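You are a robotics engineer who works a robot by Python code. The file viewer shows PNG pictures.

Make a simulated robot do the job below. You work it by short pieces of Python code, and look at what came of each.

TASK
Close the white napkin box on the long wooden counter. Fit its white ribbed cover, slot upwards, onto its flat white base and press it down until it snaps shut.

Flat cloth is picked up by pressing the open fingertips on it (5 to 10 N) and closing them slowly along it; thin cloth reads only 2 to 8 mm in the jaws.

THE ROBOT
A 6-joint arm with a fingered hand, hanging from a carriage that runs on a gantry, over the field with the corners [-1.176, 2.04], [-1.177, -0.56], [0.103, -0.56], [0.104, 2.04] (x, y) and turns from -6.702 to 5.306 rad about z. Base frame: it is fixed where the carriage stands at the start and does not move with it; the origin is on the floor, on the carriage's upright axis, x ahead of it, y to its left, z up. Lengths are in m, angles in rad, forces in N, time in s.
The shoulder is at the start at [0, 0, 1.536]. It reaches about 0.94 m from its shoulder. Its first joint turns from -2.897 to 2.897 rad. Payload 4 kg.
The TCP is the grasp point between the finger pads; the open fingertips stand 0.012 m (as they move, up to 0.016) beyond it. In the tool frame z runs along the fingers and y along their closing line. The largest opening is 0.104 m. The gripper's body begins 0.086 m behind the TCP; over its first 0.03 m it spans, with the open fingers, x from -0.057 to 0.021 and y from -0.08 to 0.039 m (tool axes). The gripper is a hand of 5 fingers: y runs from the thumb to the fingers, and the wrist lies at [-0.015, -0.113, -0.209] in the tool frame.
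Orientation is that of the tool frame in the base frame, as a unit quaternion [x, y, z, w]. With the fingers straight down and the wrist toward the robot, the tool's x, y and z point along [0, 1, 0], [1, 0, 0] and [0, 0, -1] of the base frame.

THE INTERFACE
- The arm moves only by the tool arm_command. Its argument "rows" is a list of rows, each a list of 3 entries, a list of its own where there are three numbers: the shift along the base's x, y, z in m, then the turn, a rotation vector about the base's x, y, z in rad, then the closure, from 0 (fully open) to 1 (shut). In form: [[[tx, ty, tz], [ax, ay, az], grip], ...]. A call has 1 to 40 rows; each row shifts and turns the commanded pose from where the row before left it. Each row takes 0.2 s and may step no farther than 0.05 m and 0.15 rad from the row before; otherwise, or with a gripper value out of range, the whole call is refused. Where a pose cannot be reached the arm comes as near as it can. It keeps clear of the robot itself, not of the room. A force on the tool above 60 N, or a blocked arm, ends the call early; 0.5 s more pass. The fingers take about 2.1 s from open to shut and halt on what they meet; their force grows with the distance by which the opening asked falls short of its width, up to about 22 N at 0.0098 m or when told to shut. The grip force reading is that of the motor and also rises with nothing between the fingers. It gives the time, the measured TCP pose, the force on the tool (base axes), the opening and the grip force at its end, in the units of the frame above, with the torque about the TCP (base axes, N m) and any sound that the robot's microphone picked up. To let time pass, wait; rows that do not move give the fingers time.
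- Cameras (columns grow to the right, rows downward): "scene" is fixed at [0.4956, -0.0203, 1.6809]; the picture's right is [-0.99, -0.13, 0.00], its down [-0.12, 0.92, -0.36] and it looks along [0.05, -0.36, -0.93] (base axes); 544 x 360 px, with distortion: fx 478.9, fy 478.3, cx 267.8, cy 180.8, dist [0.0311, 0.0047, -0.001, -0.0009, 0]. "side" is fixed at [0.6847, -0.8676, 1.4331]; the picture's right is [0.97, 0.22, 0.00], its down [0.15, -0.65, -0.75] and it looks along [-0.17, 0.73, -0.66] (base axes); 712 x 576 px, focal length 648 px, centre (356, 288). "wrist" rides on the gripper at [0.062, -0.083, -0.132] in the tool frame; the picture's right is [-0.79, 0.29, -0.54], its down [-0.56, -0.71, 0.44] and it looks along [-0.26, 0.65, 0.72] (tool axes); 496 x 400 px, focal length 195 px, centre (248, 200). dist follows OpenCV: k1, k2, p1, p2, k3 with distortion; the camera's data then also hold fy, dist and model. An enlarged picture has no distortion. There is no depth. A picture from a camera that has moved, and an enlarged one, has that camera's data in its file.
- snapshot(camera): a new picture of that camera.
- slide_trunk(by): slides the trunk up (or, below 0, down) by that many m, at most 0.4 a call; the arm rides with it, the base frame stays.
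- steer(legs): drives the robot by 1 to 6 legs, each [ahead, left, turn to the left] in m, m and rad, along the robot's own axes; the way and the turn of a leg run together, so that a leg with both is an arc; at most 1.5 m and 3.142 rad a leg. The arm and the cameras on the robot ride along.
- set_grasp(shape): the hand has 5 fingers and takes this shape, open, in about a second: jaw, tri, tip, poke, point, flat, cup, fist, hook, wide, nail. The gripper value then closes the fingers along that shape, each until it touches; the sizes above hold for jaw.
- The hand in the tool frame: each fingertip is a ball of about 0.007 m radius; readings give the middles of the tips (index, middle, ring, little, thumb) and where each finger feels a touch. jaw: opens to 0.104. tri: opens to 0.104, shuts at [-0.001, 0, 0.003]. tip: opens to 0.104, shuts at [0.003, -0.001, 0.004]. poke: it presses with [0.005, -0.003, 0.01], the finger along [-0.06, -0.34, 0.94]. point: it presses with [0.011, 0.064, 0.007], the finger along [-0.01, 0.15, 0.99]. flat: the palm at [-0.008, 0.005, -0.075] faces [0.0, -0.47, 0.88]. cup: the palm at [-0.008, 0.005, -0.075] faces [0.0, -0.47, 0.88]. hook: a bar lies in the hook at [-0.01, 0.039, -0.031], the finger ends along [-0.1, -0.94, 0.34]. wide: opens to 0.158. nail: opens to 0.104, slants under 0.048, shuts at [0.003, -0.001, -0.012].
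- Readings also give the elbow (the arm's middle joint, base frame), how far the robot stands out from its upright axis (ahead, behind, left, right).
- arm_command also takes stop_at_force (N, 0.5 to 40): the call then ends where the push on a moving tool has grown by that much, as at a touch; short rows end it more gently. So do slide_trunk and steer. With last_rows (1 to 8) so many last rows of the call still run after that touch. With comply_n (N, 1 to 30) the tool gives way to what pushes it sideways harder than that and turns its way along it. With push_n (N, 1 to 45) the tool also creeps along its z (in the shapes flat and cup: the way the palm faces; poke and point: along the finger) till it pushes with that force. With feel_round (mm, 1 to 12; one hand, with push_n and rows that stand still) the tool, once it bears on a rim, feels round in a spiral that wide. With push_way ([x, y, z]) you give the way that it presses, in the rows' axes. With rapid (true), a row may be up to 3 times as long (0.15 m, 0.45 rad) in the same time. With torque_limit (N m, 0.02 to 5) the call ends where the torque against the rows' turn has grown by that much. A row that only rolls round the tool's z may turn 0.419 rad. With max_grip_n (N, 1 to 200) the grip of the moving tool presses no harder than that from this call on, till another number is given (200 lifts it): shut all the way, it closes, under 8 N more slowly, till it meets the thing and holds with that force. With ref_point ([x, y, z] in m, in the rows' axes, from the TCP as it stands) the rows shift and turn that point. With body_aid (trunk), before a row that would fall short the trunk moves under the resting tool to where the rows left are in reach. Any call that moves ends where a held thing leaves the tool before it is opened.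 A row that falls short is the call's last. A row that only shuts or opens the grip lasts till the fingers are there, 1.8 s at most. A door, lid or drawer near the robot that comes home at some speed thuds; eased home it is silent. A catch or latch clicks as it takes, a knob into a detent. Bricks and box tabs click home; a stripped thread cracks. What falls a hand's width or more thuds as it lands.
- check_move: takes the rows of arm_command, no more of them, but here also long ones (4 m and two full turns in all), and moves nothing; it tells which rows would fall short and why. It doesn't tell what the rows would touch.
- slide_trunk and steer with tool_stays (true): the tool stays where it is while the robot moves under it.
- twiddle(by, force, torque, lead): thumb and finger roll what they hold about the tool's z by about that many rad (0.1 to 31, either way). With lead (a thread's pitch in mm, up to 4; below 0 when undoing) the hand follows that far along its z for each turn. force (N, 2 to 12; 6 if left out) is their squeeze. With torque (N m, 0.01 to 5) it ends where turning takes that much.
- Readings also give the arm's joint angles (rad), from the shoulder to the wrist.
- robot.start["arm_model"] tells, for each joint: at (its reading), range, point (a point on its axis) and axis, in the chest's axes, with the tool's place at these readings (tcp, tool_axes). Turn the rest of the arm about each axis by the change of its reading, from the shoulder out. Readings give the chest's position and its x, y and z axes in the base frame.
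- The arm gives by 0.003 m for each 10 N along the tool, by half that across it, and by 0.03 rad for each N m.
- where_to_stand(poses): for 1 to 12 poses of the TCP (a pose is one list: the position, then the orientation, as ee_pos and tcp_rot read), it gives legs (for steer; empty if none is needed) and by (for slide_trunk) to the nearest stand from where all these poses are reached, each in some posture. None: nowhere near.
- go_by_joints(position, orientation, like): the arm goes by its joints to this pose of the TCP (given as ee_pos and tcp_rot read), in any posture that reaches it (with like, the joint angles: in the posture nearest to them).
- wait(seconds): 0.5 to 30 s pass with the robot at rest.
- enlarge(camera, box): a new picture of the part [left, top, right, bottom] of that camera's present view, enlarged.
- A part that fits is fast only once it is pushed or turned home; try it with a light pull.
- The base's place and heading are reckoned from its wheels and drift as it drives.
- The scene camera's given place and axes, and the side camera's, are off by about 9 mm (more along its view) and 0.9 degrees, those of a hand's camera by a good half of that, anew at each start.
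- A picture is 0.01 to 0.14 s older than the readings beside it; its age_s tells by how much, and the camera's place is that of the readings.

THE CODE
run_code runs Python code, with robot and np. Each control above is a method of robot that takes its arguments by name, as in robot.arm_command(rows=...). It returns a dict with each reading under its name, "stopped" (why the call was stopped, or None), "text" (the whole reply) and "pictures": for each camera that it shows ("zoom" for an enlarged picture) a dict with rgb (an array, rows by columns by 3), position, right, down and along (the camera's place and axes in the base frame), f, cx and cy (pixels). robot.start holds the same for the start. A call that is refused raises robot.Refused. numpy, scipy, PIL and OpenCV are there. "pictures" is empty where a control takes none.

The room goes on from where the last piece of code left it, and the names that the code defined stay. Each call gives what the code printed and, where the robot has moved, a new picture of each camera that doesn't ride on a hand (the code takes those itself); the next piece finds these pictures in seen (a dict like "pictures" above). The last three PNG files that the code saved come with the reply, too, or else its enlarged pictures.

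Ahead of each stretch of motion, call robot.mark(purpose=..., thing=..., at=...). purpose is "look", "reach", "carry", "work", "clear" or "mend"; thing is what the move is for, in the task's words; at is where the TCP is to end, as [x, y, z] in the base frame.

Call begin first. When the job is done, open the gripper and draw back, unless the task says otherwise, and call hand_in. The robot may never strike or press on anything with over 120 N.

Request:
begin()

```text
The code runs in /workdir/runs/start0.
time_s: 0.0
ee_pos: [0.2104, -0.3633, 0.913]
tcp_rot: [0.707, 0.707, 0.001, -0.001]
ft_force: [-0.1, 1.0, -0.4]
moment: [-0.02, -0.02, -0.04]
grip_width: 0.1036
gripper_force: 0.0
shape: jaw
fingertips: [[0.0105, 0.0578, 0.003], [-0.0098, 0.0591, 0.0039], [-0.0317, 0.0586, 0.0002], [-0.0548, 0.0557, -0.018], [-0.0007, -0.0589, 0.0018]]
joint angles: [1.518, 0.248, 0.0, 1.244, -1.415, -0.916, -0.129]
elbow: [0.0049, -0.1298, 1.1802]
trunk travel left (down, up): [-0.486, 0.112]
robot x, y, heading: [0.0006, 0.0009, 0.001]
stands out: [0.307, 0.094, 0.094, 0.426]
chest position: [-0.0007, -0.0003, 1.5365]
chest axes: [[1.0, 0.0, 0.0], [0.0, 1.0, 0.0], [0.0, 0.0, 1.0]]
at 0 s; pictures: scene, side
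```

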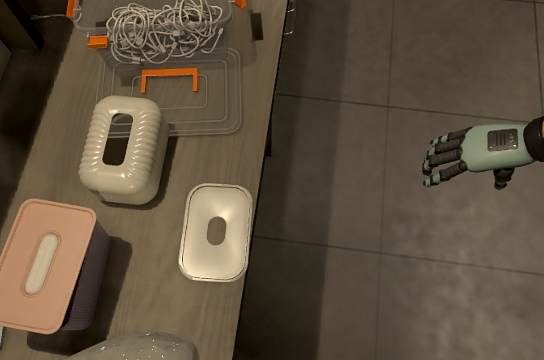

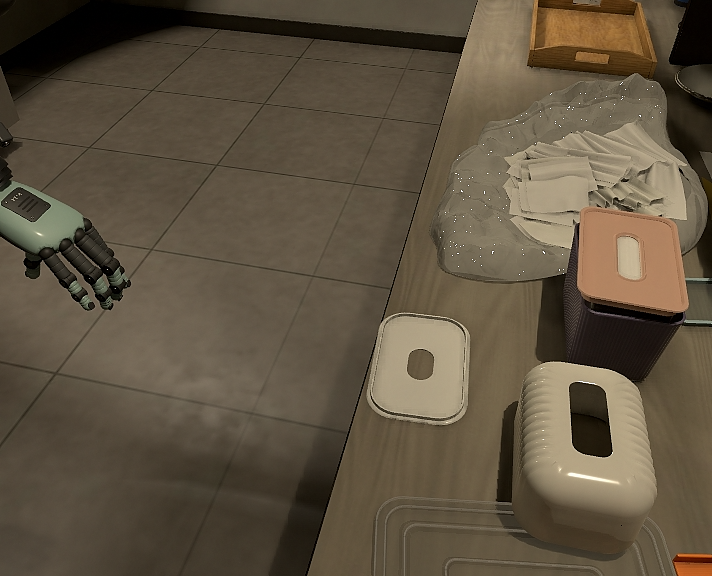

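```python
import numpy as np, json
from PIL import Image
print(robot.start.keys())
print(robot.start['arm_model'])
for k,v in robot.start['pictures'].items():
    print(k,{a:b for a,b in v.items() if a!='rgb'})
z1=robot.enlarge(camera='scene',box=[60,80,270,300])
z2=robot.enlarge(camera='side',box=[350,290,690,576])
print(z1['text']);print(z2['text'])
for z in (z1,z2):
    print({a:b for a,b in z['pictures']['zoom'].items() if a!='rgb'}, z['pictures']['zoom']['rgb'].shape)
```

```text
dict_keys(['stopped', 'text', 'time_s', 'ee_pos', 'tcp_rot', 'ft_force', 'moment', 'grip_width', 'gripper_force', 'shape', 'fingertips', 'joint angles', 'elbow', 'trunk travel left (down, up)', 'robot x, y, heading', 'stands out', 'chest position', 'chest axes', 'pictures', 'arm_model'])
{'at': [1.51791, 0.24714, 0.0, 1.24529, -1.41494, -0.917, -0.12915], 'range': [[-2.86234, 2.86234], [-1.15192, 2.16421], [0.0, 0.0], [0.03491, 2.56563], [-1.46608, 1.46608], [-2.00713, 2.00713], [-3.00197, 3.00197]], 'point': [[0.0, 0.0, 0.1028], [0.0, 0.0, 0.0], [0.0015, -0.0276, -0.1093], [0.0068, -0.1282, -0.3553], [0.0196, -0.3701, -0.4119], [0.0973, -0.3781, -0.4129], [0.1395, -0.3781, -0.4688]], 'axis': [[0.0, 0.0, -1.0], [-0.9986, -0.0529, 0.0], [0.0, 0.0, 0.0], [-0.9986, -0.0529, 0.0], [-0.0041, 0.0782, -0.9969], [-0.1029, -0.9917, -0.0773], [0.6018, -0.0001, -0.7987]], 'slides': [False, False, False, False, False, False, False], 'tcp': [0.2108, -0.3631, -0.6221], 'tool_axes': [[0.0, 1.0, -0.0002], [1.0, 0.0, -0.0001], [-0.0001, -0.0002, -1.0]]}
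scene {'position': array([ 0.4956, -0.0203,  1.6809]), 'right': array([-0.9917, -0.1289,  0.    ]), 'down': array([-0.1201,  0.924 , -0.363 ]), 'along': array([ 0.0468, -0.3599, -0.9318]), 'f': 478.9, 'cx': 267.8, 'cy': 180.8, 'fy': 478.3, 'dist': array([ 0.0311,  0.0047, -0.001 , -0.0009,  0.    ]), 'model': 'radial', 'age_s': 0.066}
wrist {'position': array([ 0.1288, -0.3009,  1.0463]), 'right': array([ 0.2887, -0.7883,  0.5435]), 'down': array([-0.7065, -0.5585, -0.4348]), 'along': array([ 0.6462, -0.2584, -0.7181]), 'f': 194.6, 'cx': 248.0, 'cy': 200.0, 'age_s': 0.031}
side {'position': array([ 0.6847, -0.8676,  1.4331]), 'right': array([0.9744, 0.2249, 0.    ]), 'down': array([ 0.1495, -0.6475, -0.7473]), 'along': array([-0.1681,  0.7281, -0.6645]), 'f': 647.8, 'cx': 356.0, 'cy': 288.0, 'age_s': 0.079}
1.63 times; it has an f, cx and cy of its own
2.01 times; it has an f, cx and cy of its own
{'position': array([ 0.4956, -0.0203,  1.6809]), 'right': array([-0.9917, -0.1289,  0.    ]), 'down': array([-0.1201,  0.924 , -0.363 ]), 'along': array([ 0.0468, -0.3599, -0.9318]), 'f': 780.3, 'cx': 438.2, 'cy': 164.1, 'age_s': 0.066} (358, 544, 3)
{'position': array([ 0.6847, -0.8676,  1.4331]), 'right': array([0.9744, 0.2249, 0.    ]), 'down': array([ 0.1495, -0.6475, -0.7473]), 'along': array([-0.1681,  0.7281, -0.6645]), 'f': 1304.7, 'cx': 25.7, 'cy': -4.0, 'age_s': 0.079} (576, 712, 3)
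at 0 s; pictures: 002_zoom.png, 003_zoom.png
```

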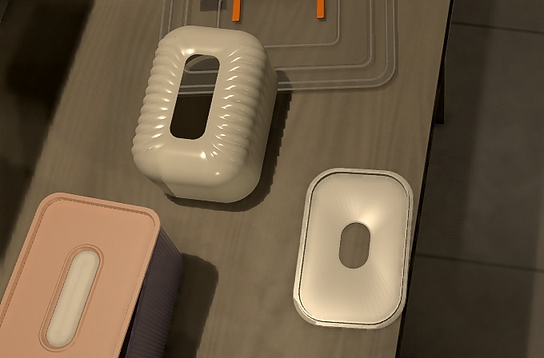

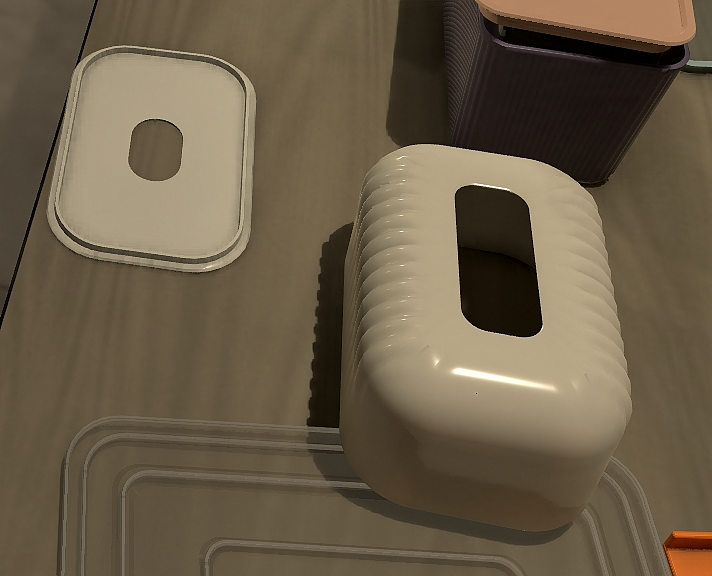

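```python
Z={}
def zoom(name,cam,box):
    z=robot.enlarge(camera=cam,box=box)['pictures']['zoom']
    Z[name]=z
    Image.fromarray(z['rgb']).save(name+'.png')
    print(name,z['f'],z['cx'],z['cy'],z['rgb'].shape)
    return z
zoom('sc_base','scene',[160,175,275,290])
zoom('sd_base','side',[355,305,485,435])
zoom('sc_cov','scene',[65,90,185,215])
```

```text
sc_base 1491.4 428.1 18.1 (358, 544, 3)
sd_base 2870.3 72.4 -75.3 (576, 712, 3)
sc_cov 1374.5 679.4 260.1 (358, 544, 3)
at 0 s; pictures: sc_base.png, sd_base.png, sc_cov.png
```

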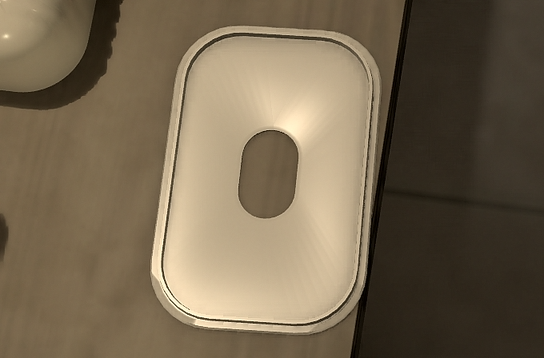

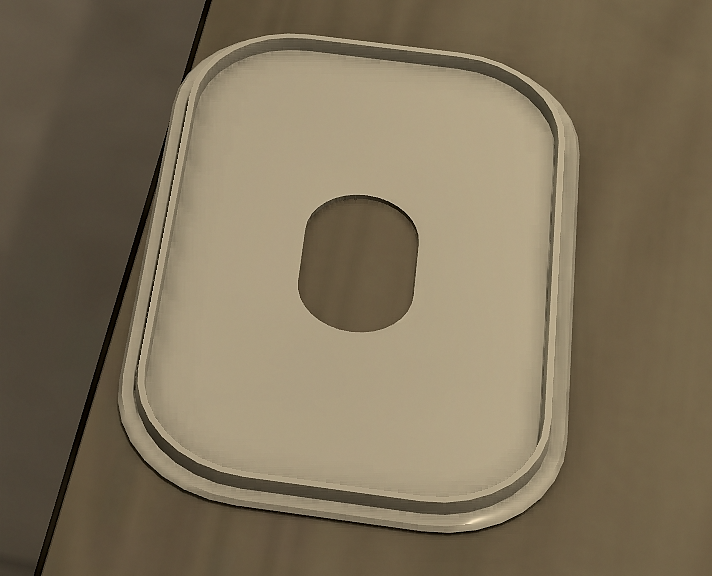

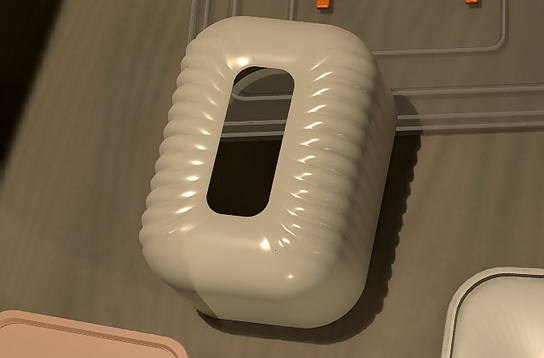

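```python
zoom('sd_cov','side',[490,350,690,570])
w=robot.snapshot(camera='wrist')['pictures']['wrist']
Image.fromarray(w['rgb']).resize((992,800),Image.LANCZOS).save('w0.png')
```

```text
sd_cov 1696.1 -220.1 -162.3 (576, 712, 3)
at 0 s; pictures: sd_cov.png, w0.png
```

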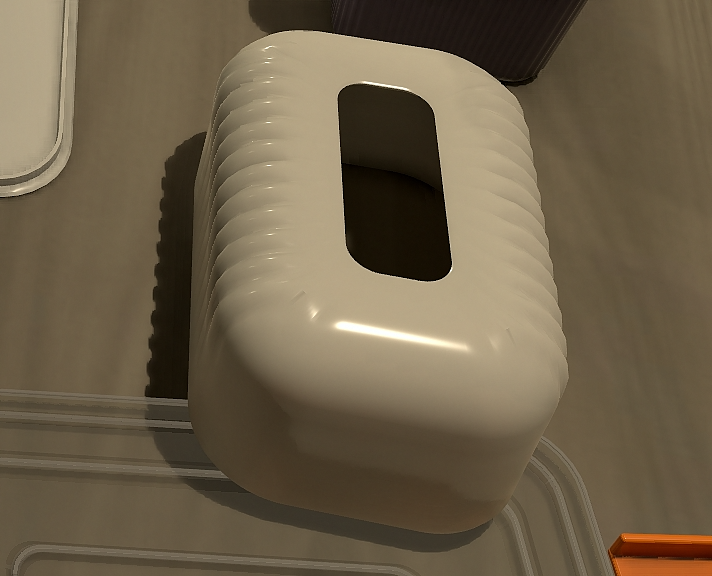

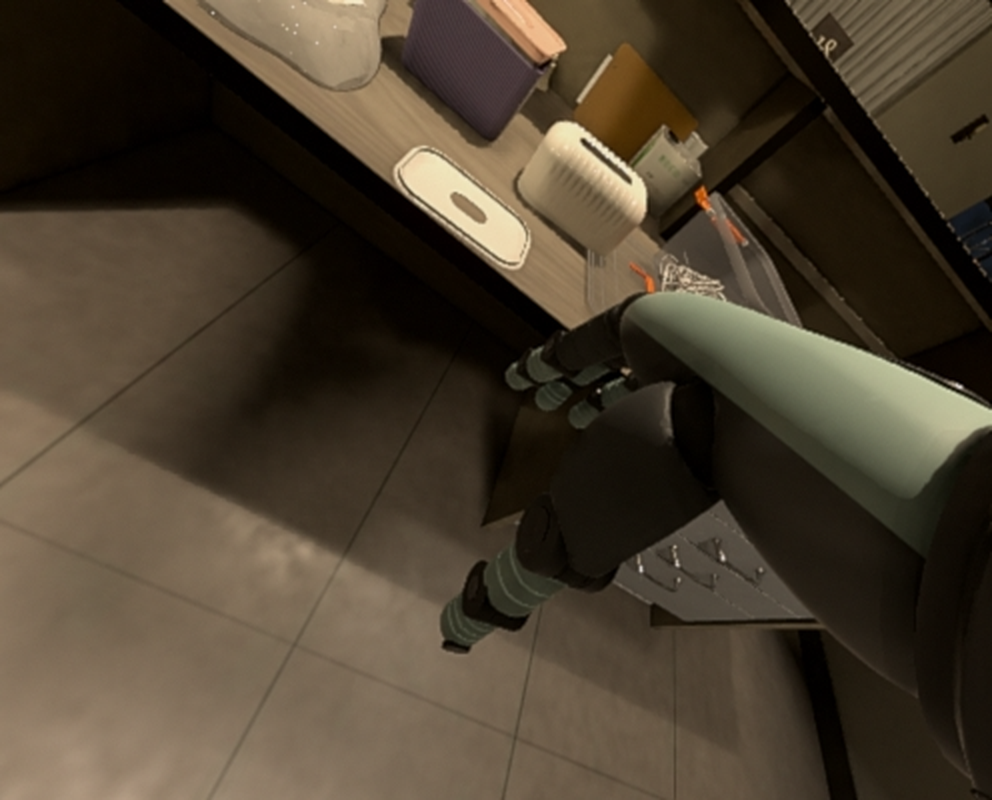

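```python
def ray(c,u,v):
    d=c['along']+c['right']*(u-c['cx'])/c['f']+c['down']*(v-c['cy'])/c.get('fy',c['f'])
    return np.array(c['position']),d/np.linalg.norm(d)
def tri(*rs):
    A=np.zeros((3,3));b=np.zeros(3)
    for p,d in rs:
        M=np.eye(3)-np.outer(d,d);A+=M;b+=M@p
    x=np.linalg.solve(A,b)
    return x,[np.linalg.norm(np.cross(x-p,d)) for p,d in rs]
def onz(c,u,v,z):
    p,d=ray(c,u,v);return p+d*(z-p[2])/d[2]
def proj(c,X):
    X=np.atleast_2d(X)-c['position']
    z=X@c['along'];return np.stack([c['cx']+c['f']*(X@c['right'])/z,c['cy']+c.get('fy',c['f'])*(X@c['down'])/z],-1)
np.set_printoptions(precision=4,suppress=True)
print(tri(ray(Z['sc_base'],269,173),ray(Z['sd_base'],358.5,263)))
print(tri(ray(Z['sc_cov'],251,141),ray(Z['sd_cov'],394,181)))
print(tri(ray(Z['sc_cov'],265,67),ray(Z['sd_cov'],408,279)))
print(tri(ray(Z['sc_cov'],236,215),ray(Z['sd_cov'],381,84)))
print(tri(ray(Z['sc_base'],269,173),ray(w,469/2,207/2)))
zoom('sc_hand','scene',[410,105,544,200])
zoom('sd_hand','side',[0,170,150,320])
zoom('w_obj','wrist',[185,45,345,145])
```

```text
(array([ 0.6331, -0.2592,  0.753 ]), [np.float64(0.003445366489899966), np.float64(0.0034453664898998876)])
(array([ 0.8345, -0.3874,  0.8545]), [np.float64(0.0025524783828796147), np.float64(0.0025524783828795245)])
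(array([ 0.8362, -0.4402,  0.8608]), [np.float64(0.0027488998751807833), np.float64(0.0027488998751807425)])
(array([ 0.8313, -0.3338,  0.8539]), [np.float64(0.0023570193271853146), np.float64(0.0023570193271852625)])
(array([ 0.6285, -0.2597,  0.7683]), [np.float64(0.003895005259671202), np.float64(0.0038950052596710086)])
sc_hand 1809.6 -495.9 285.5 (358, 544, 3)
sd_hand 2487.6 1367.0 453.1 (576, 712, 3)
w_obj 603.1 195.3 525.5 (400, 496, 3)
at 0 s; pictures: sc_hand.png, sd_hand.png, w_obj.png
```

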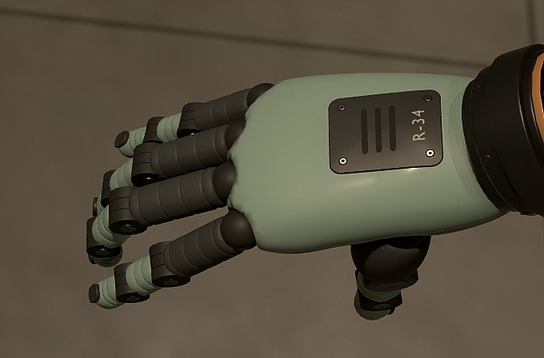

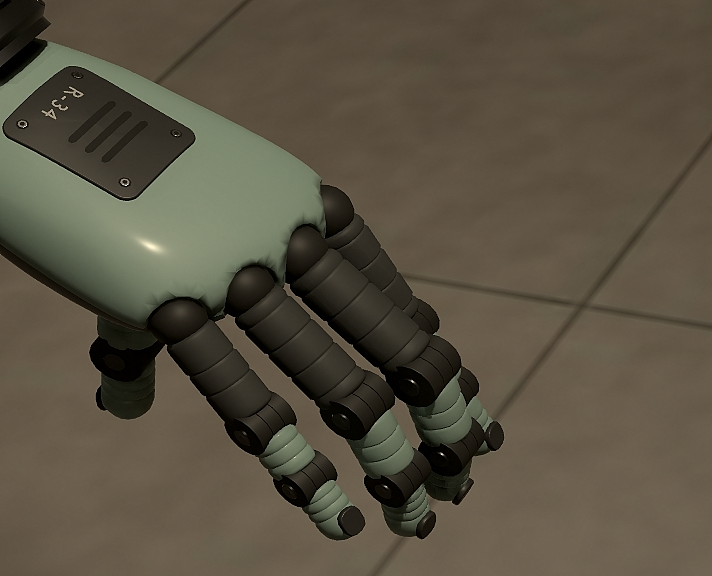

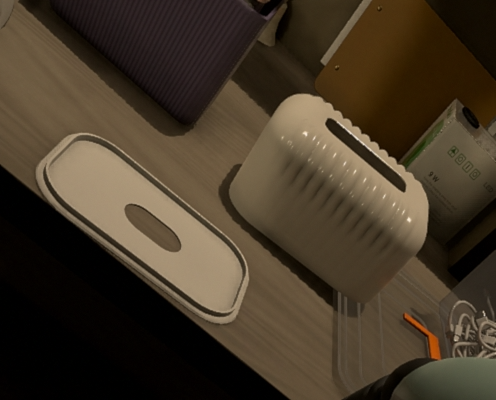

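```python
from scipy.spatial.transform import Rotation as Rot
import cv2
st=robot.start
def tips_world(r):
    R=Rot.from_quat(r['tcp_rot']);return np.array(r['ee_pos'])+R.apply(np.array(r['fingertips']))
T=tips_world(st)
def draw(c,pts,name,r=3,scale=1,col=(255,0,0)):
    im=np.ascontiguousarray(c['rgb']).copy()
    if scale!=1: im=cv2.resize(im,None,fx=scale,fy=scale,interpolation=cv2.INTER_CUBIC)
    for u,v in proj(c,pts):
        cv2.circle(im,(int(round(u*scale)),int(round(v*scale))),r,col,1)
    Image.fromarray(im).save(name)
print(proj(Z['sc_hand'],T));print(proj(Z['sd_hand'],T))
draw(Z['sc_hand'],T,'a.png',r=30,scale=2);draw(Z['sd_hand'],T,'b.png',r=22)
for uv in [(243,26),(330,32),(381,90),(365,280),(305,334),(195,327),(151,270),(177,75)]:
    print(onz(Z['sc_base'],*uv,0.753))
for uv in [(290,33),(480,54),(578,150),(566,440),(460,533),(220,503),(119,390),(178,95)]:
    print(onz(Z['sd_base'],*uv,0.753))
```

```text
[[ 91.1095 285.3129]
 [ 88.1822 245.1122]
 [ 92.2247 199.0004]
 [111.1362 137.9604]
 [349.983  292.4201]]
[[456.4464 438.2992]
 [429.0955 482.9538]
 [388.7931 520.9759]
 [323.4603 527.0319]
 [108.5352 404.221 ]]
[ 0.6638 -0.3572  0.753 ]
[ 0.6056 -0.3604  0.753 ]
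[ 0.5663 -0.3246  0.753 ]
[ 0.5587 -0.1994  0.753 ]
[ 0.5905 -0.1615  0.753 ]
[ 0.6586 -0.157   0.753 ]
[ 0.6925 -0.1884  0.753 ]
[ 0.7009 -0.3176  0.753 ]
[ 0.5977 -0.16    0.753 ]
[ 0.6623 -0.1556  0.753 ]
[ 0.6991 -0.1934  0.753 ]
[ 0.7071 -0.3136  0.753 ]
[ 0.6807 -0.3541  0.753 ]
[ 0.6114 -0.3593  0.753 ]
[ 0.5739 -0.325   0.753 ]
[ 0.5663 -0.1979  0.753 ]
at 0 s; pictures: a.png, b.png
```

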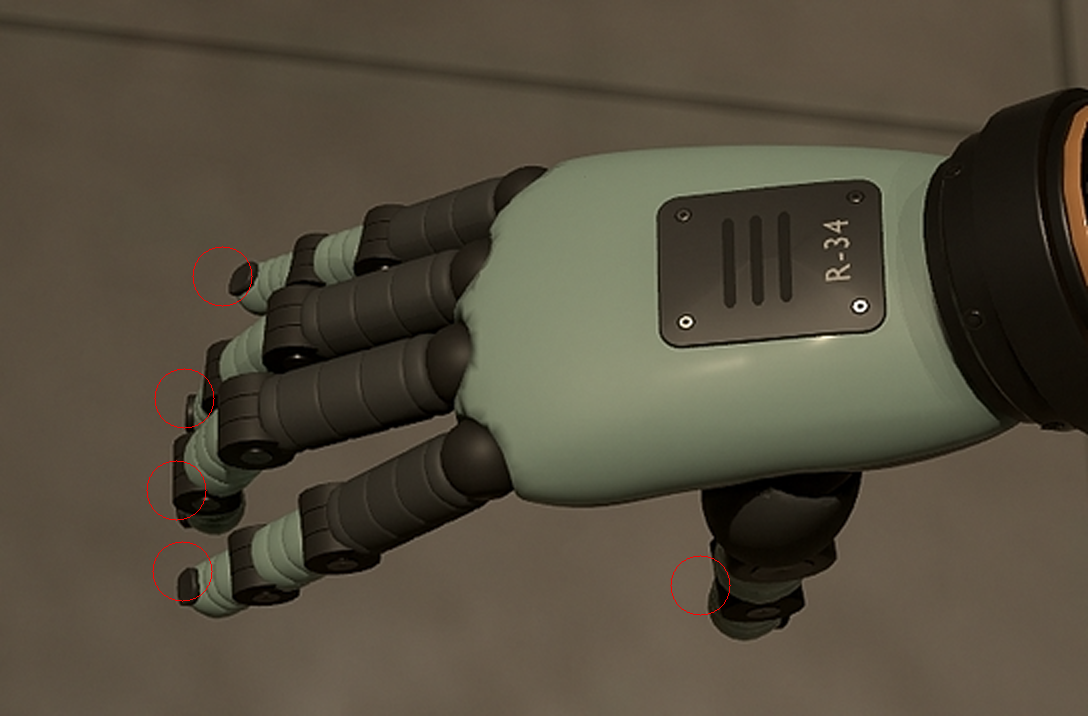

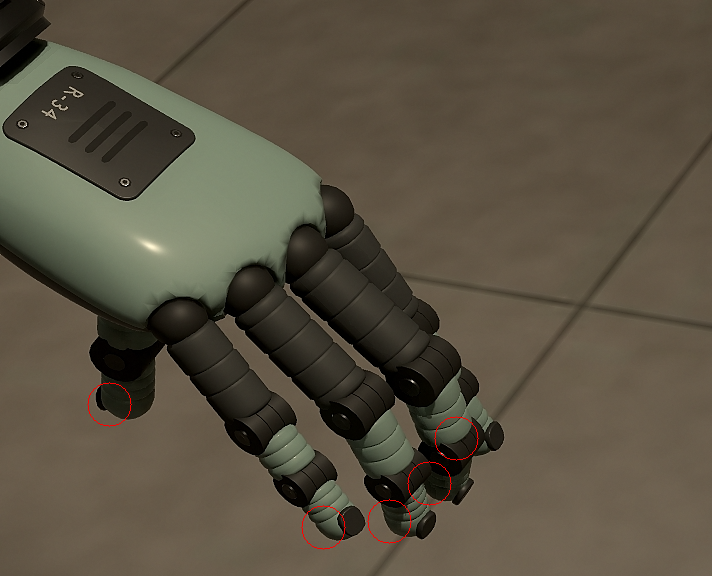

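```python
SZ={'scene':(544,360),'side':(712,576),'wrist':(496,400)}
def mosaic(cam,box,k=5.5):
    W,H=SZ[cam]; tw,th=W/k,H/k
    l,t,r,b=box
    nx=max(1,int(np.ceil((r-l-tw)/(tw*0.85)))+1); ny=max(1,int(np.ceil((b-t-th)/(th*0.85)))+1)
    xs=np.linspace(l,max(l,r-tw),nx); ys=np.linspace(t,max(t,b-th),ny)
    tiles=[]
    for y in ys:
        for x in xs:
            x0=int(min(max(0,round(x)),W-int(tw)));y0=int(min(max(0,round(y)),H-int(th)))
            tiles.append(robot.enlarge(camera=cam,box=[x0,y0,x0+int(tw),y0+int(th)])['pictures']['zoom'])
    f=tiles[0]['f']
    x0=min(-z['cx']/z['f'] for z in tiles);x1=max((z['rgb'].shape[1]-z['cx'])/z['f'] for z in tiles)
    y0=min(-z['cy']/z['f'] for z in tiles);y1=max((z['rgb'].shape[0]-z['cy'])/z['f'] for z in tiles)
    cx=-x0*f;cy=-y0*f;Wm=int((x1-x0)*f);Hm=int((y1-y0)*f)
    acc=np.zeros((Hm,Wm,3));ws=np.zeros((Hm,Wm))
    for z in tiles:
        s=f/z['f'];M=np.array([[s,0,cx-s*z['cx']+(s-1)*0.5],[0,s,cy-s*z['cy']+(s-1)*0.5]])
        h,w_=z['rgb'].shape[:2]
        wt=np.minimum.outer(np.minimum(np.arange(h),np.arange(h)[::-1]),np.minimum(np.arange(w_),np.arange(w_)[::-1])).astype(np.float32)+1e-3
        wi=cv2.warpAffine(wt,M,(Wm,Hm));acc+=cv2.warpAffine(z['rgb'].astype(np.float32),M,(Wm,Hm),flags=cv2.INTER_CUBIC,borderMode=cv2.BORDER_REPLICATE)*wi[...,None];ws+=wi
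    out=dict(tiles[0]);out.update(rgb=np.clip(acc/np.maximum(ws,1e-6)[...,None],0,255).astype(np.uint8),cx=cx,cy=cy,f=f,cam=cam)
    return out
def save(c,name,gain=1.0):
    Image.fromarray(np.clip(c['rgb']*gain,0,255).astype(np.uint8)).save(name)
M0={}
M0['scene']=mosaic('scene',[65,85,275,290])
M0['side']=mosaic('side',[355,300,675,570])
M0['wrist']=mosaic('wrist',[190,50,335,145])
for k in M0: print(k,M0[k]['rgb'].shape,M0[k]['f'],M0[k]['cx'],M0[k]['cy']);save(M0[k],'m0_'+k+'.png',1.2)
```

```text
scene (1130, 1152, 3) 2641.2 1115.7941089503013 527.9
side (1486, 1766, 3) 3575.5 5.5 -65.2
wrist (521, 799, 3) 1072.2 319.6 828.3
at 0 s; pictures: m0_scene.png, m0_side.png, m0_wrist.png
```

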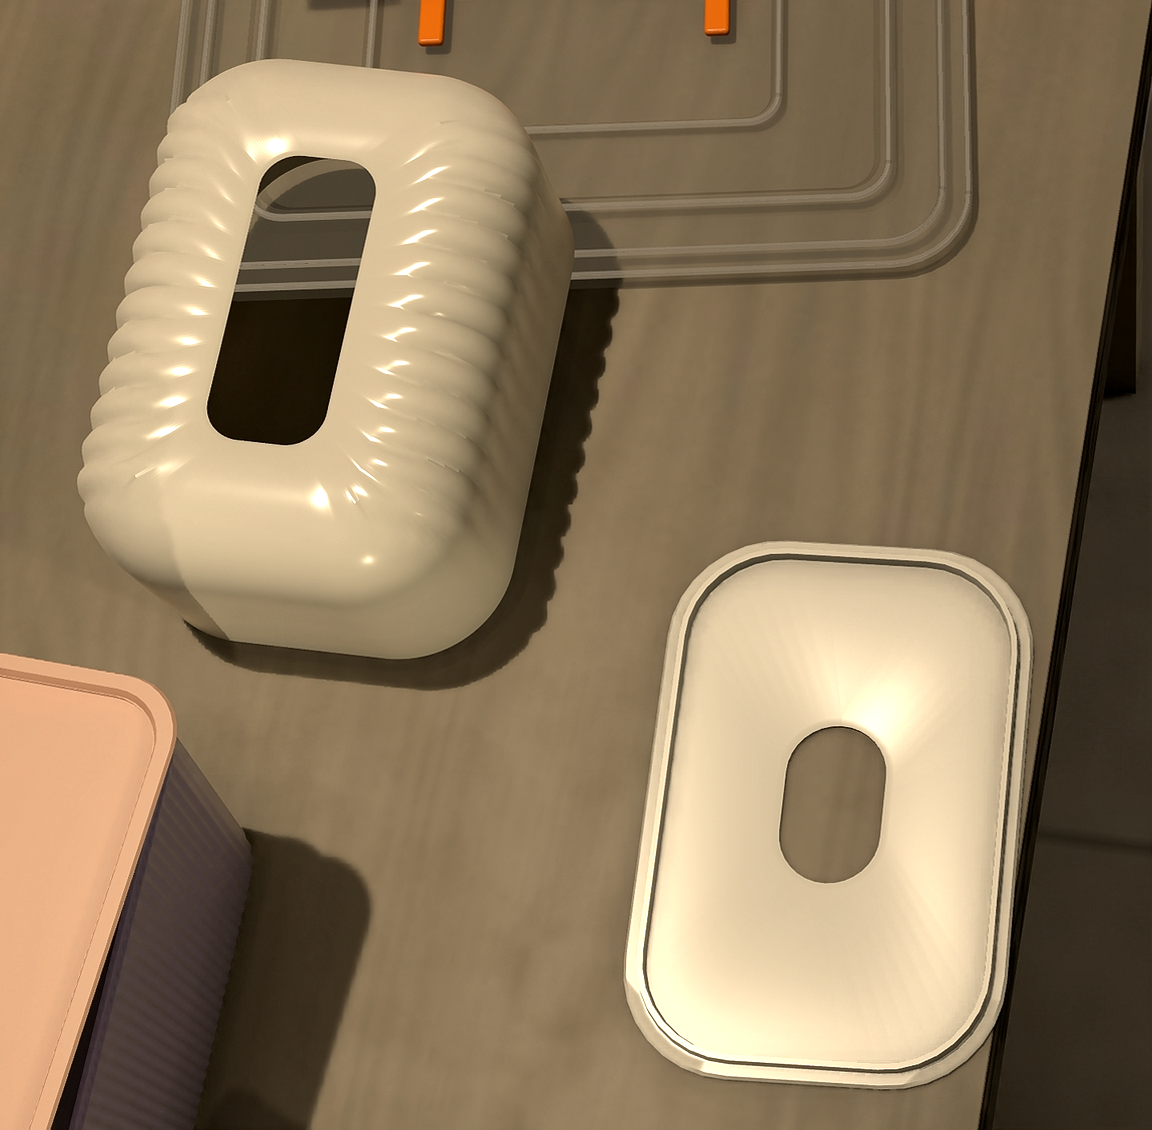

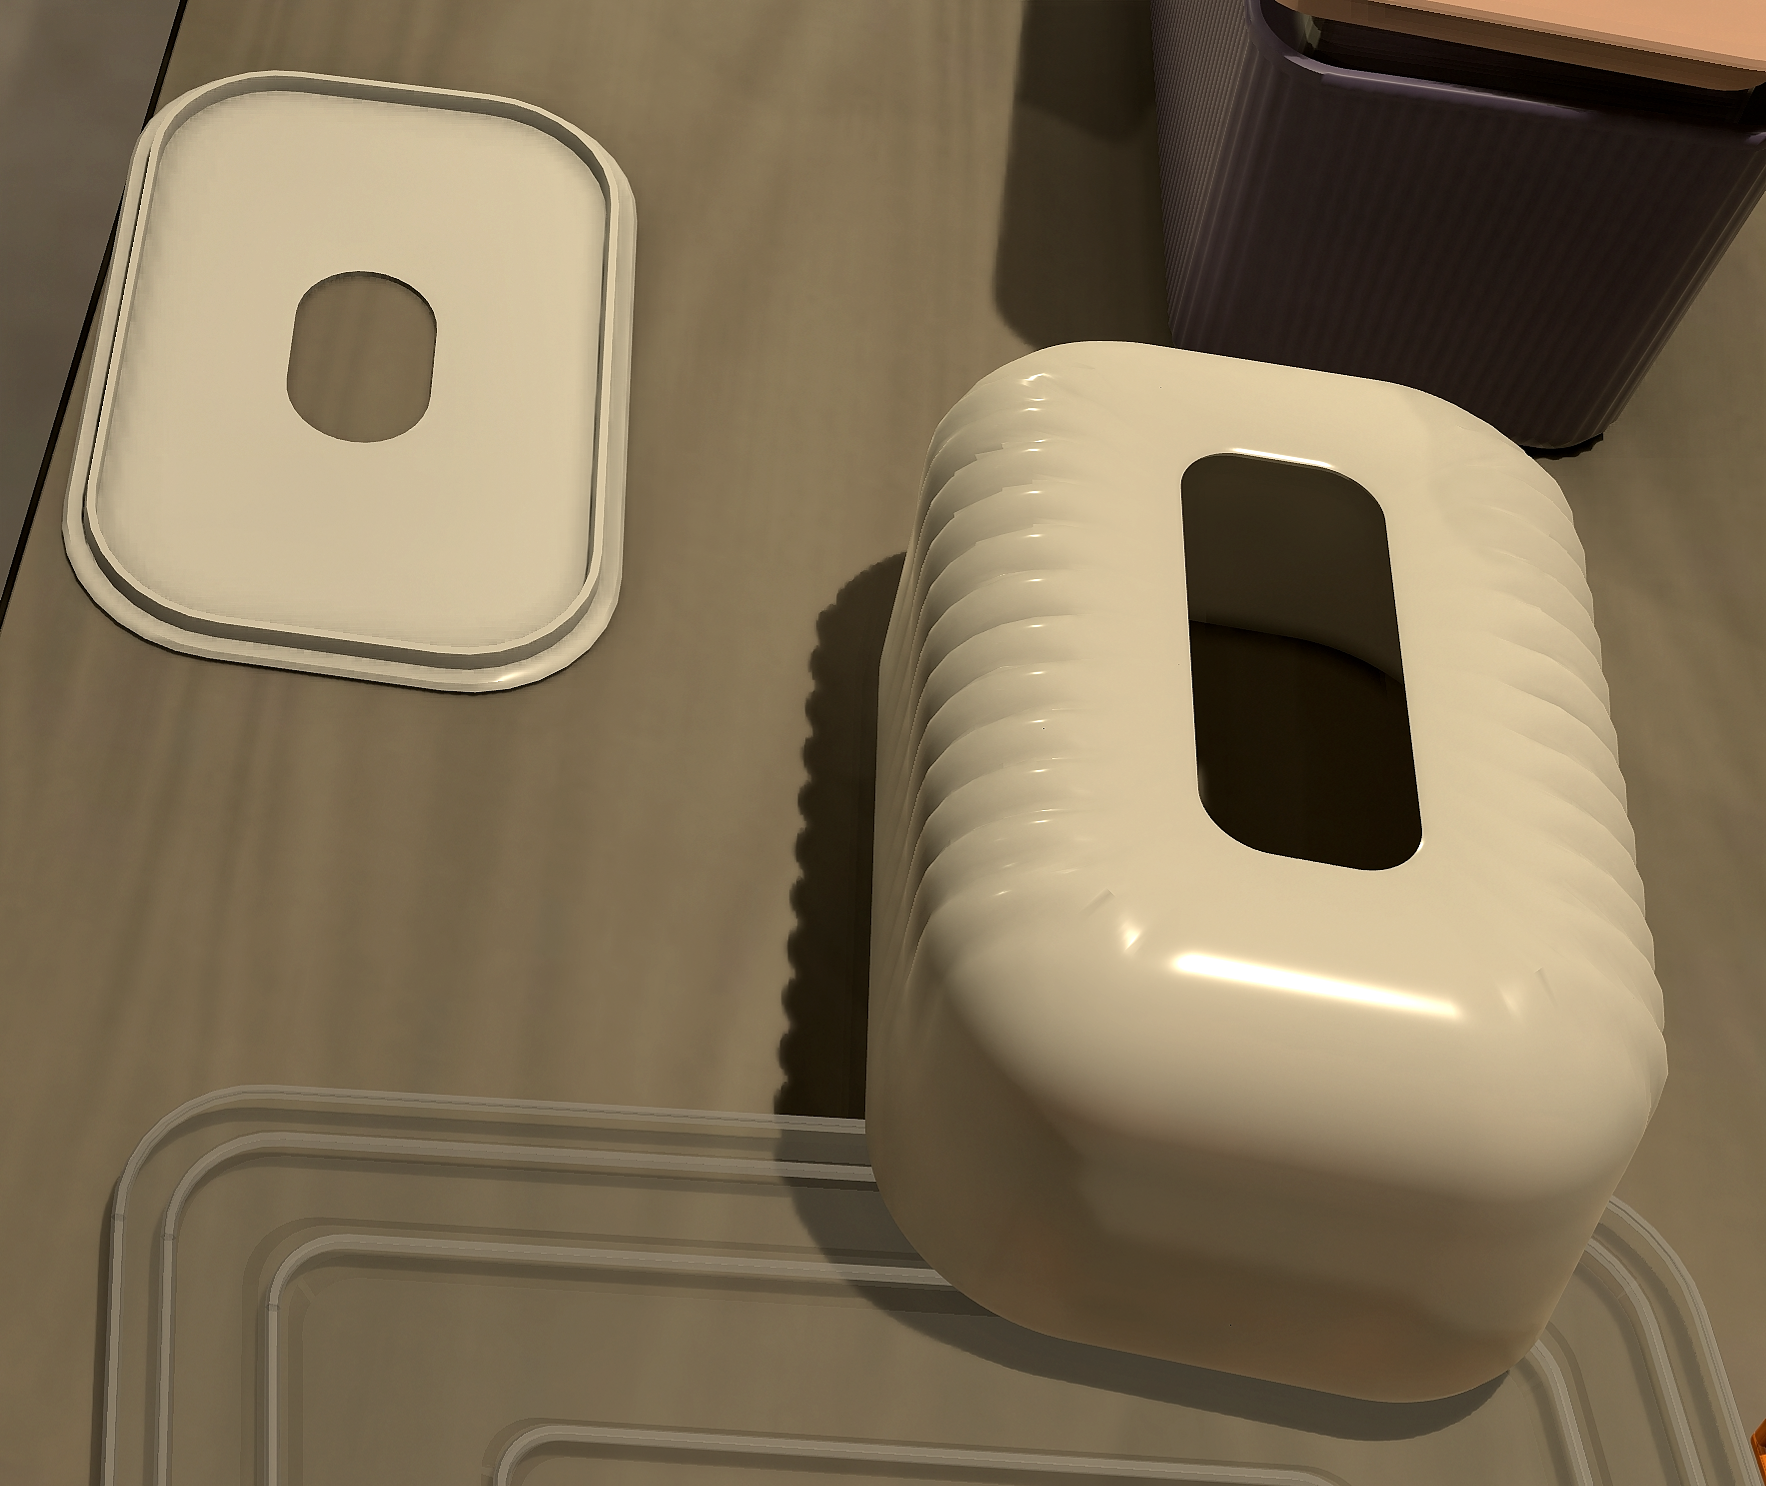

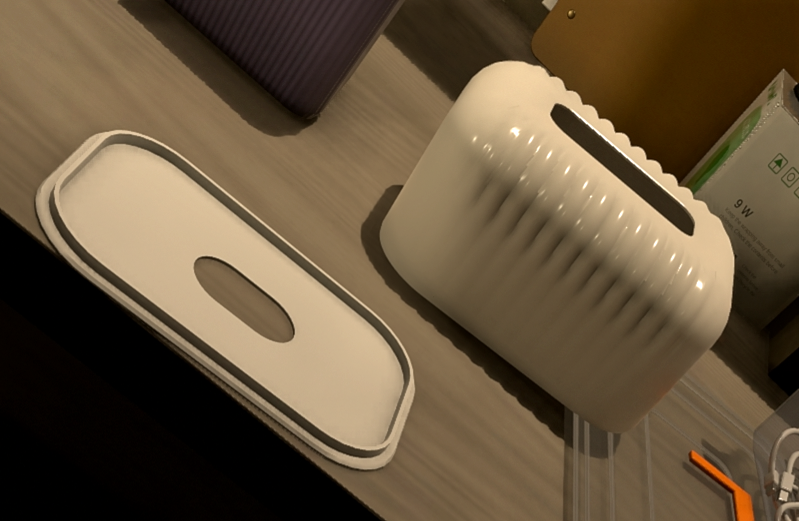

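```python
F={}
F['scene']=mosaic('scene',[220,0,544,360],k=3)
F['side']=mosaic('side',[0,0,500,576],k=2.2)
F['wrist']=mosaic('wrist',[0,0,496,400],k=2.5)
for k in F: print(k,F[k]['rgb'].shape,F[k]['f'],F[k]['cx'],F[k]['cy']);save(F[k],'f_'+k+'.png',1.8)
```

```text
scene (1077, 972, 3) 1438.9 145.47961124318277 540.7
side (1267, 1099, 3) 1428.0 784.7 634.8
wrist (1000, 1240, 3) 486.4 620.0 500.00000000000006
at 0 s; pictures: f_scene.png, f_side.png, f_wrist.png
```

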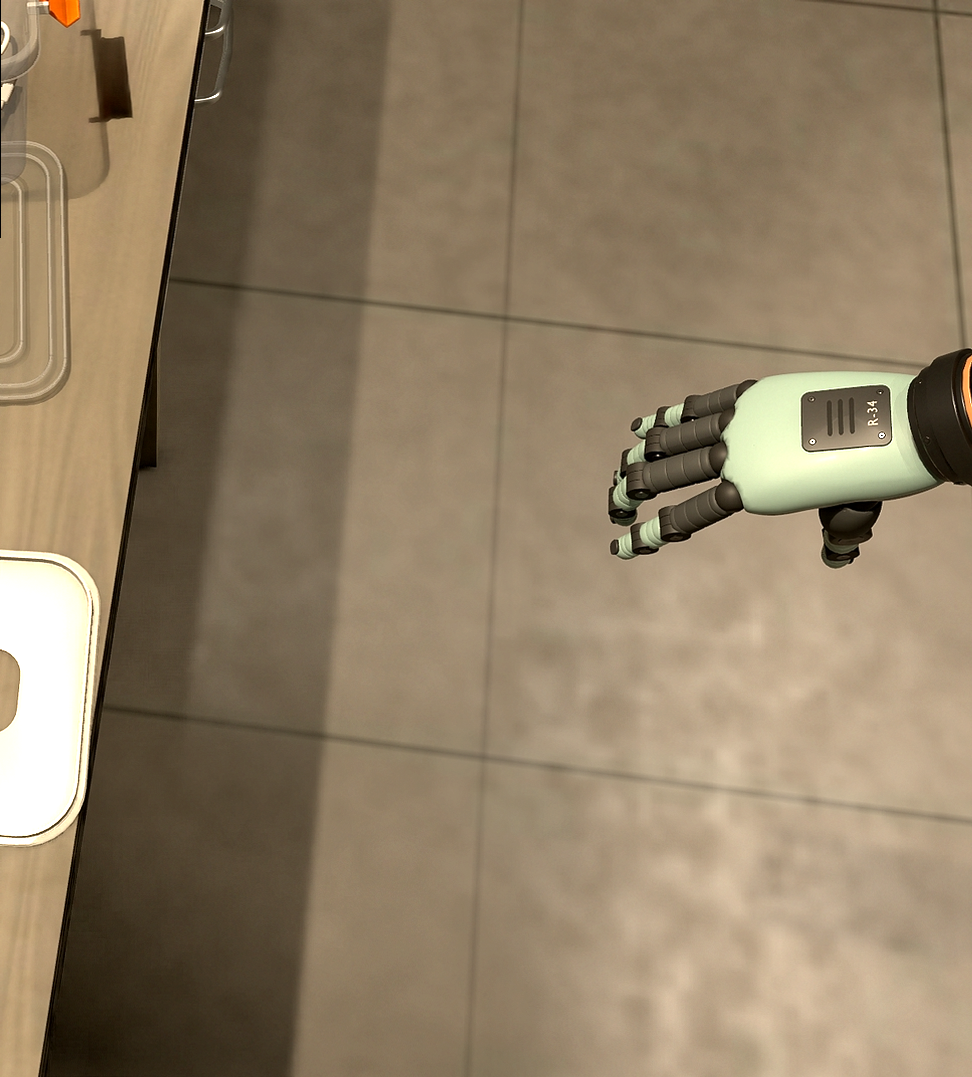

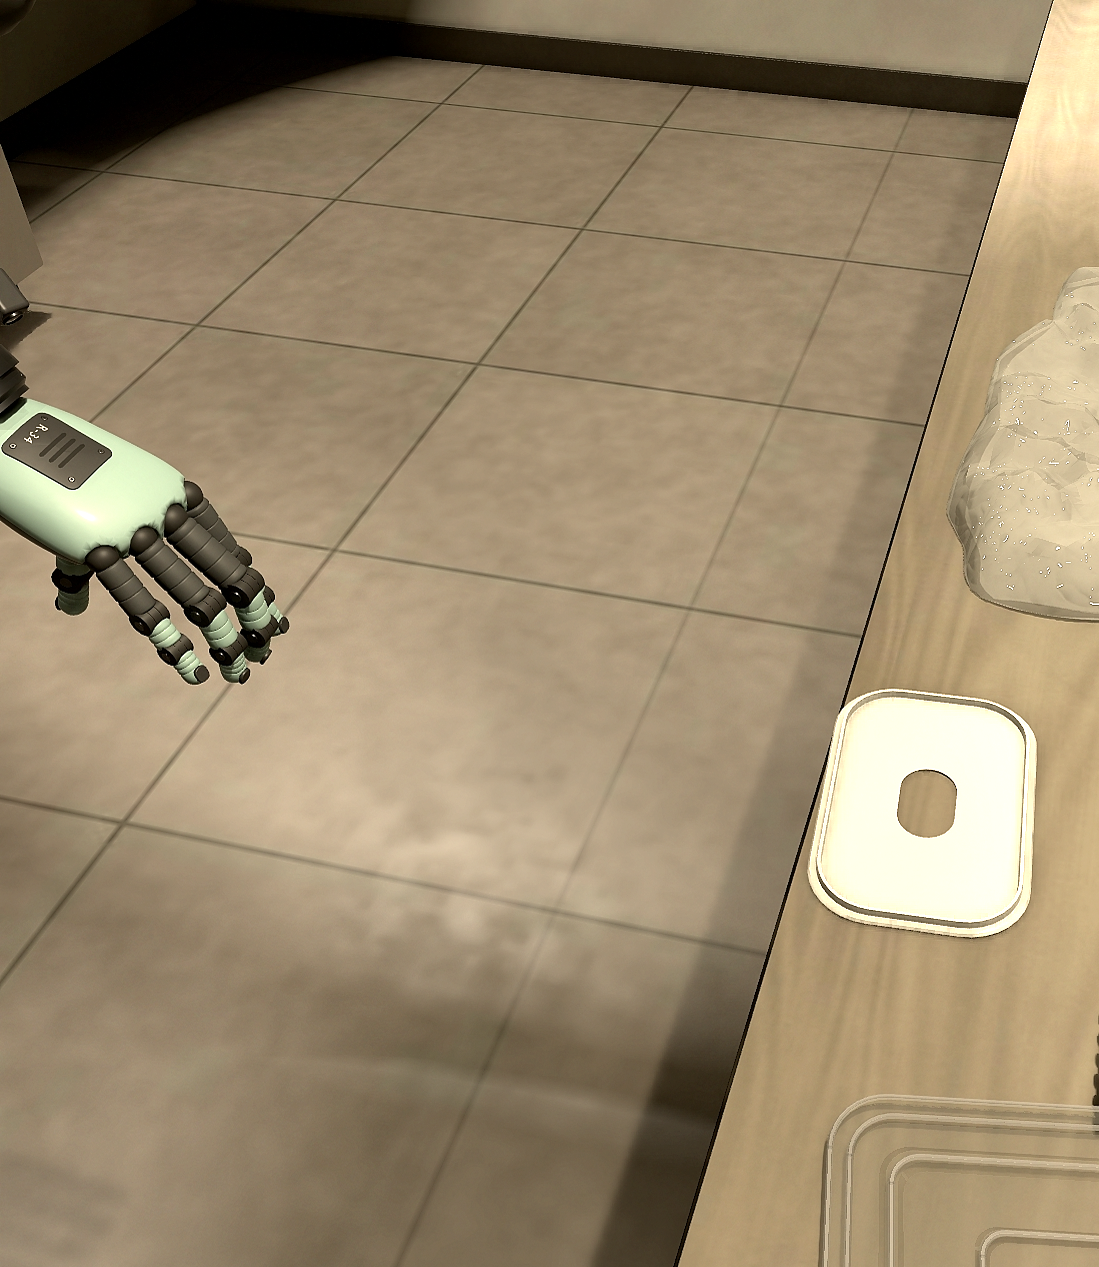

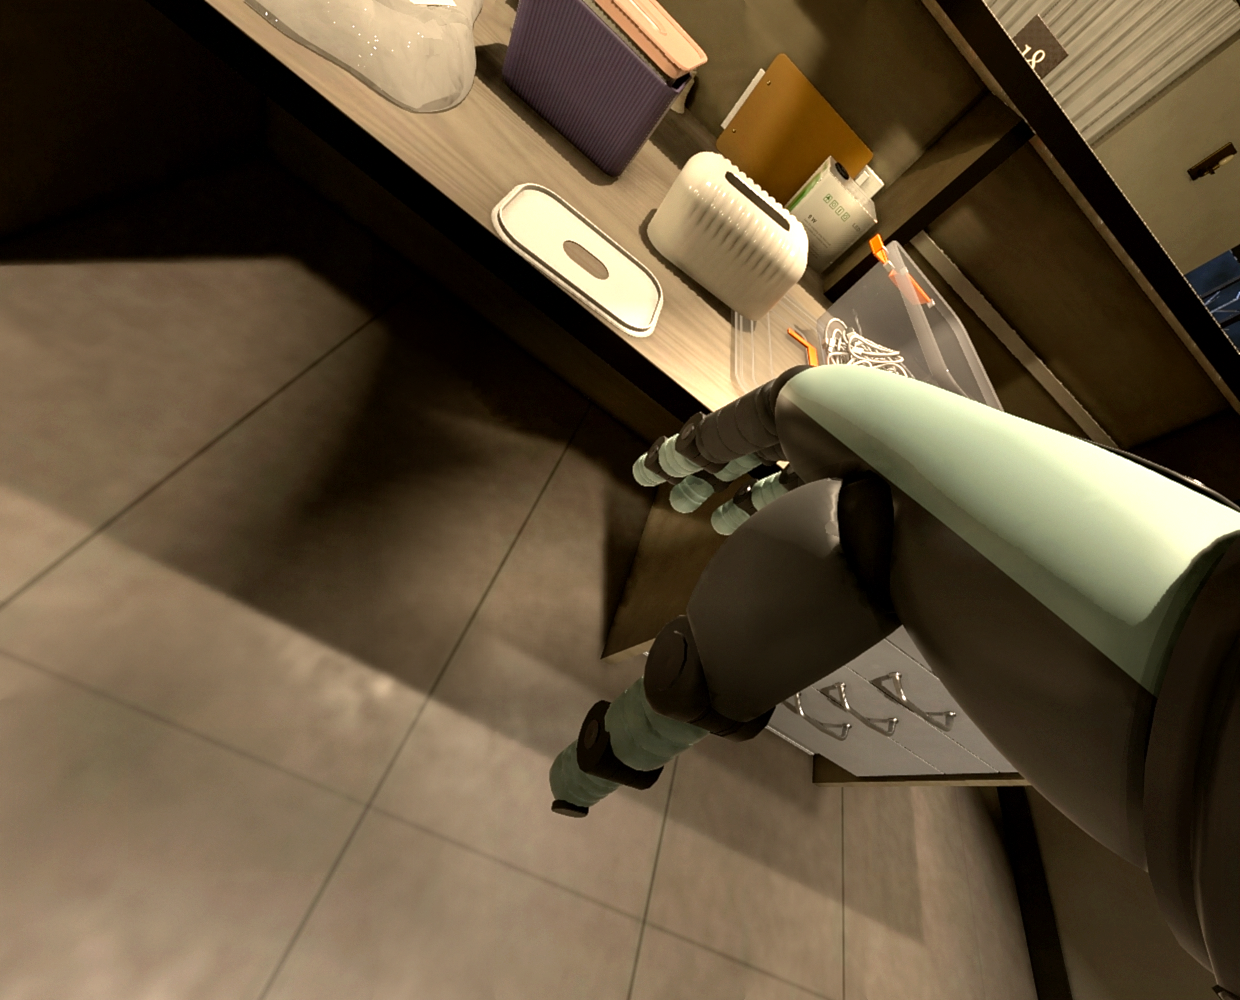

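```python
G={'scene':[(506,318),(485,757),(937,11)],'side':[(553,911),(122,823),(690,609),(333,550),(780,406),(478,364),(196,325),(847,260),(583,229),(335,199),(105,172),(893,151),(661,126),(441,103)],'wrist':[(369,806),(644,923)]}
for k in G:
    for uv in G[k]: print(k,uv,onz(F[k],*uv,0))
for uv in [(203,5),(150,340),(40,1070)]: print(onz(F['scene'],*uv,0.752))
for uv in [(1052,2),(860,645),(680,1265)]: print(onz(F['side'],*uv,0.752))
for uv in [(210,5),(450,200),(700,403)]: print(onz(F['wrist'],*uv,0.752))
```

```text
scene (506, 318) [ 0.1441 -1.0477 -0.    ]
scene (485, 757) [ 0.1458 -0.4487  0.    ]
scene (937, 11) [-0.4616 -1.6439  0.    ]
side (553, 911) [0.1581 0.1356 0.    ]
side (122, 823) [-0.4434  0.1436  0.    ]
side (690, 609) [0.1664 0.7282 0.    ]
side (333, 550) [-0.4366  0.7395  0.    ]
side (780, 406) [0.171  1.3188 0.    ]
side (478, 364) [-0.4275  1.3325  0.    ]
side (196, 325) [-1.0333  1.3456  0.    ]
side (847, 260) [0.1804 1.9103 0.    ]
side (583, 229) [-0.419   1.9227  0.    ]
side (335, 199) [-1.0247  1.9395  0.    ]
side (105, 172) [-1.6241  1.9521  0.    ]
side (893, 151) [0.18  2.493 0.   ]
side (661, 126) [-0.4157  2.5127 -0.    ]
side (441, 103) [-1.016   2.5282  0.    ]
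wrist (369, 806) [ 0.1722 -0.4678  0.    ]
wrist (644, 923) [ 0.1738 -1.067   0.    ]
[ 0.5561 -0.8471  0.752 ]
[ 0.5593 -0.536   0.752 ]
[ 0.5613 -0.0295  0.752 ]
[0.5785 1.2924 0.752 ]
[ 0.5671 -0.1199  0.752 ]
[ 0.5658 -0.5759  0.752 ]
[0.5788 0.0899 0.752 ]
[ 0.58   -0.1346  0.752 ]
[ 0.582  -0.4511  0.752 ]
at 0 s; pictures: none, as the robot has not moved
```

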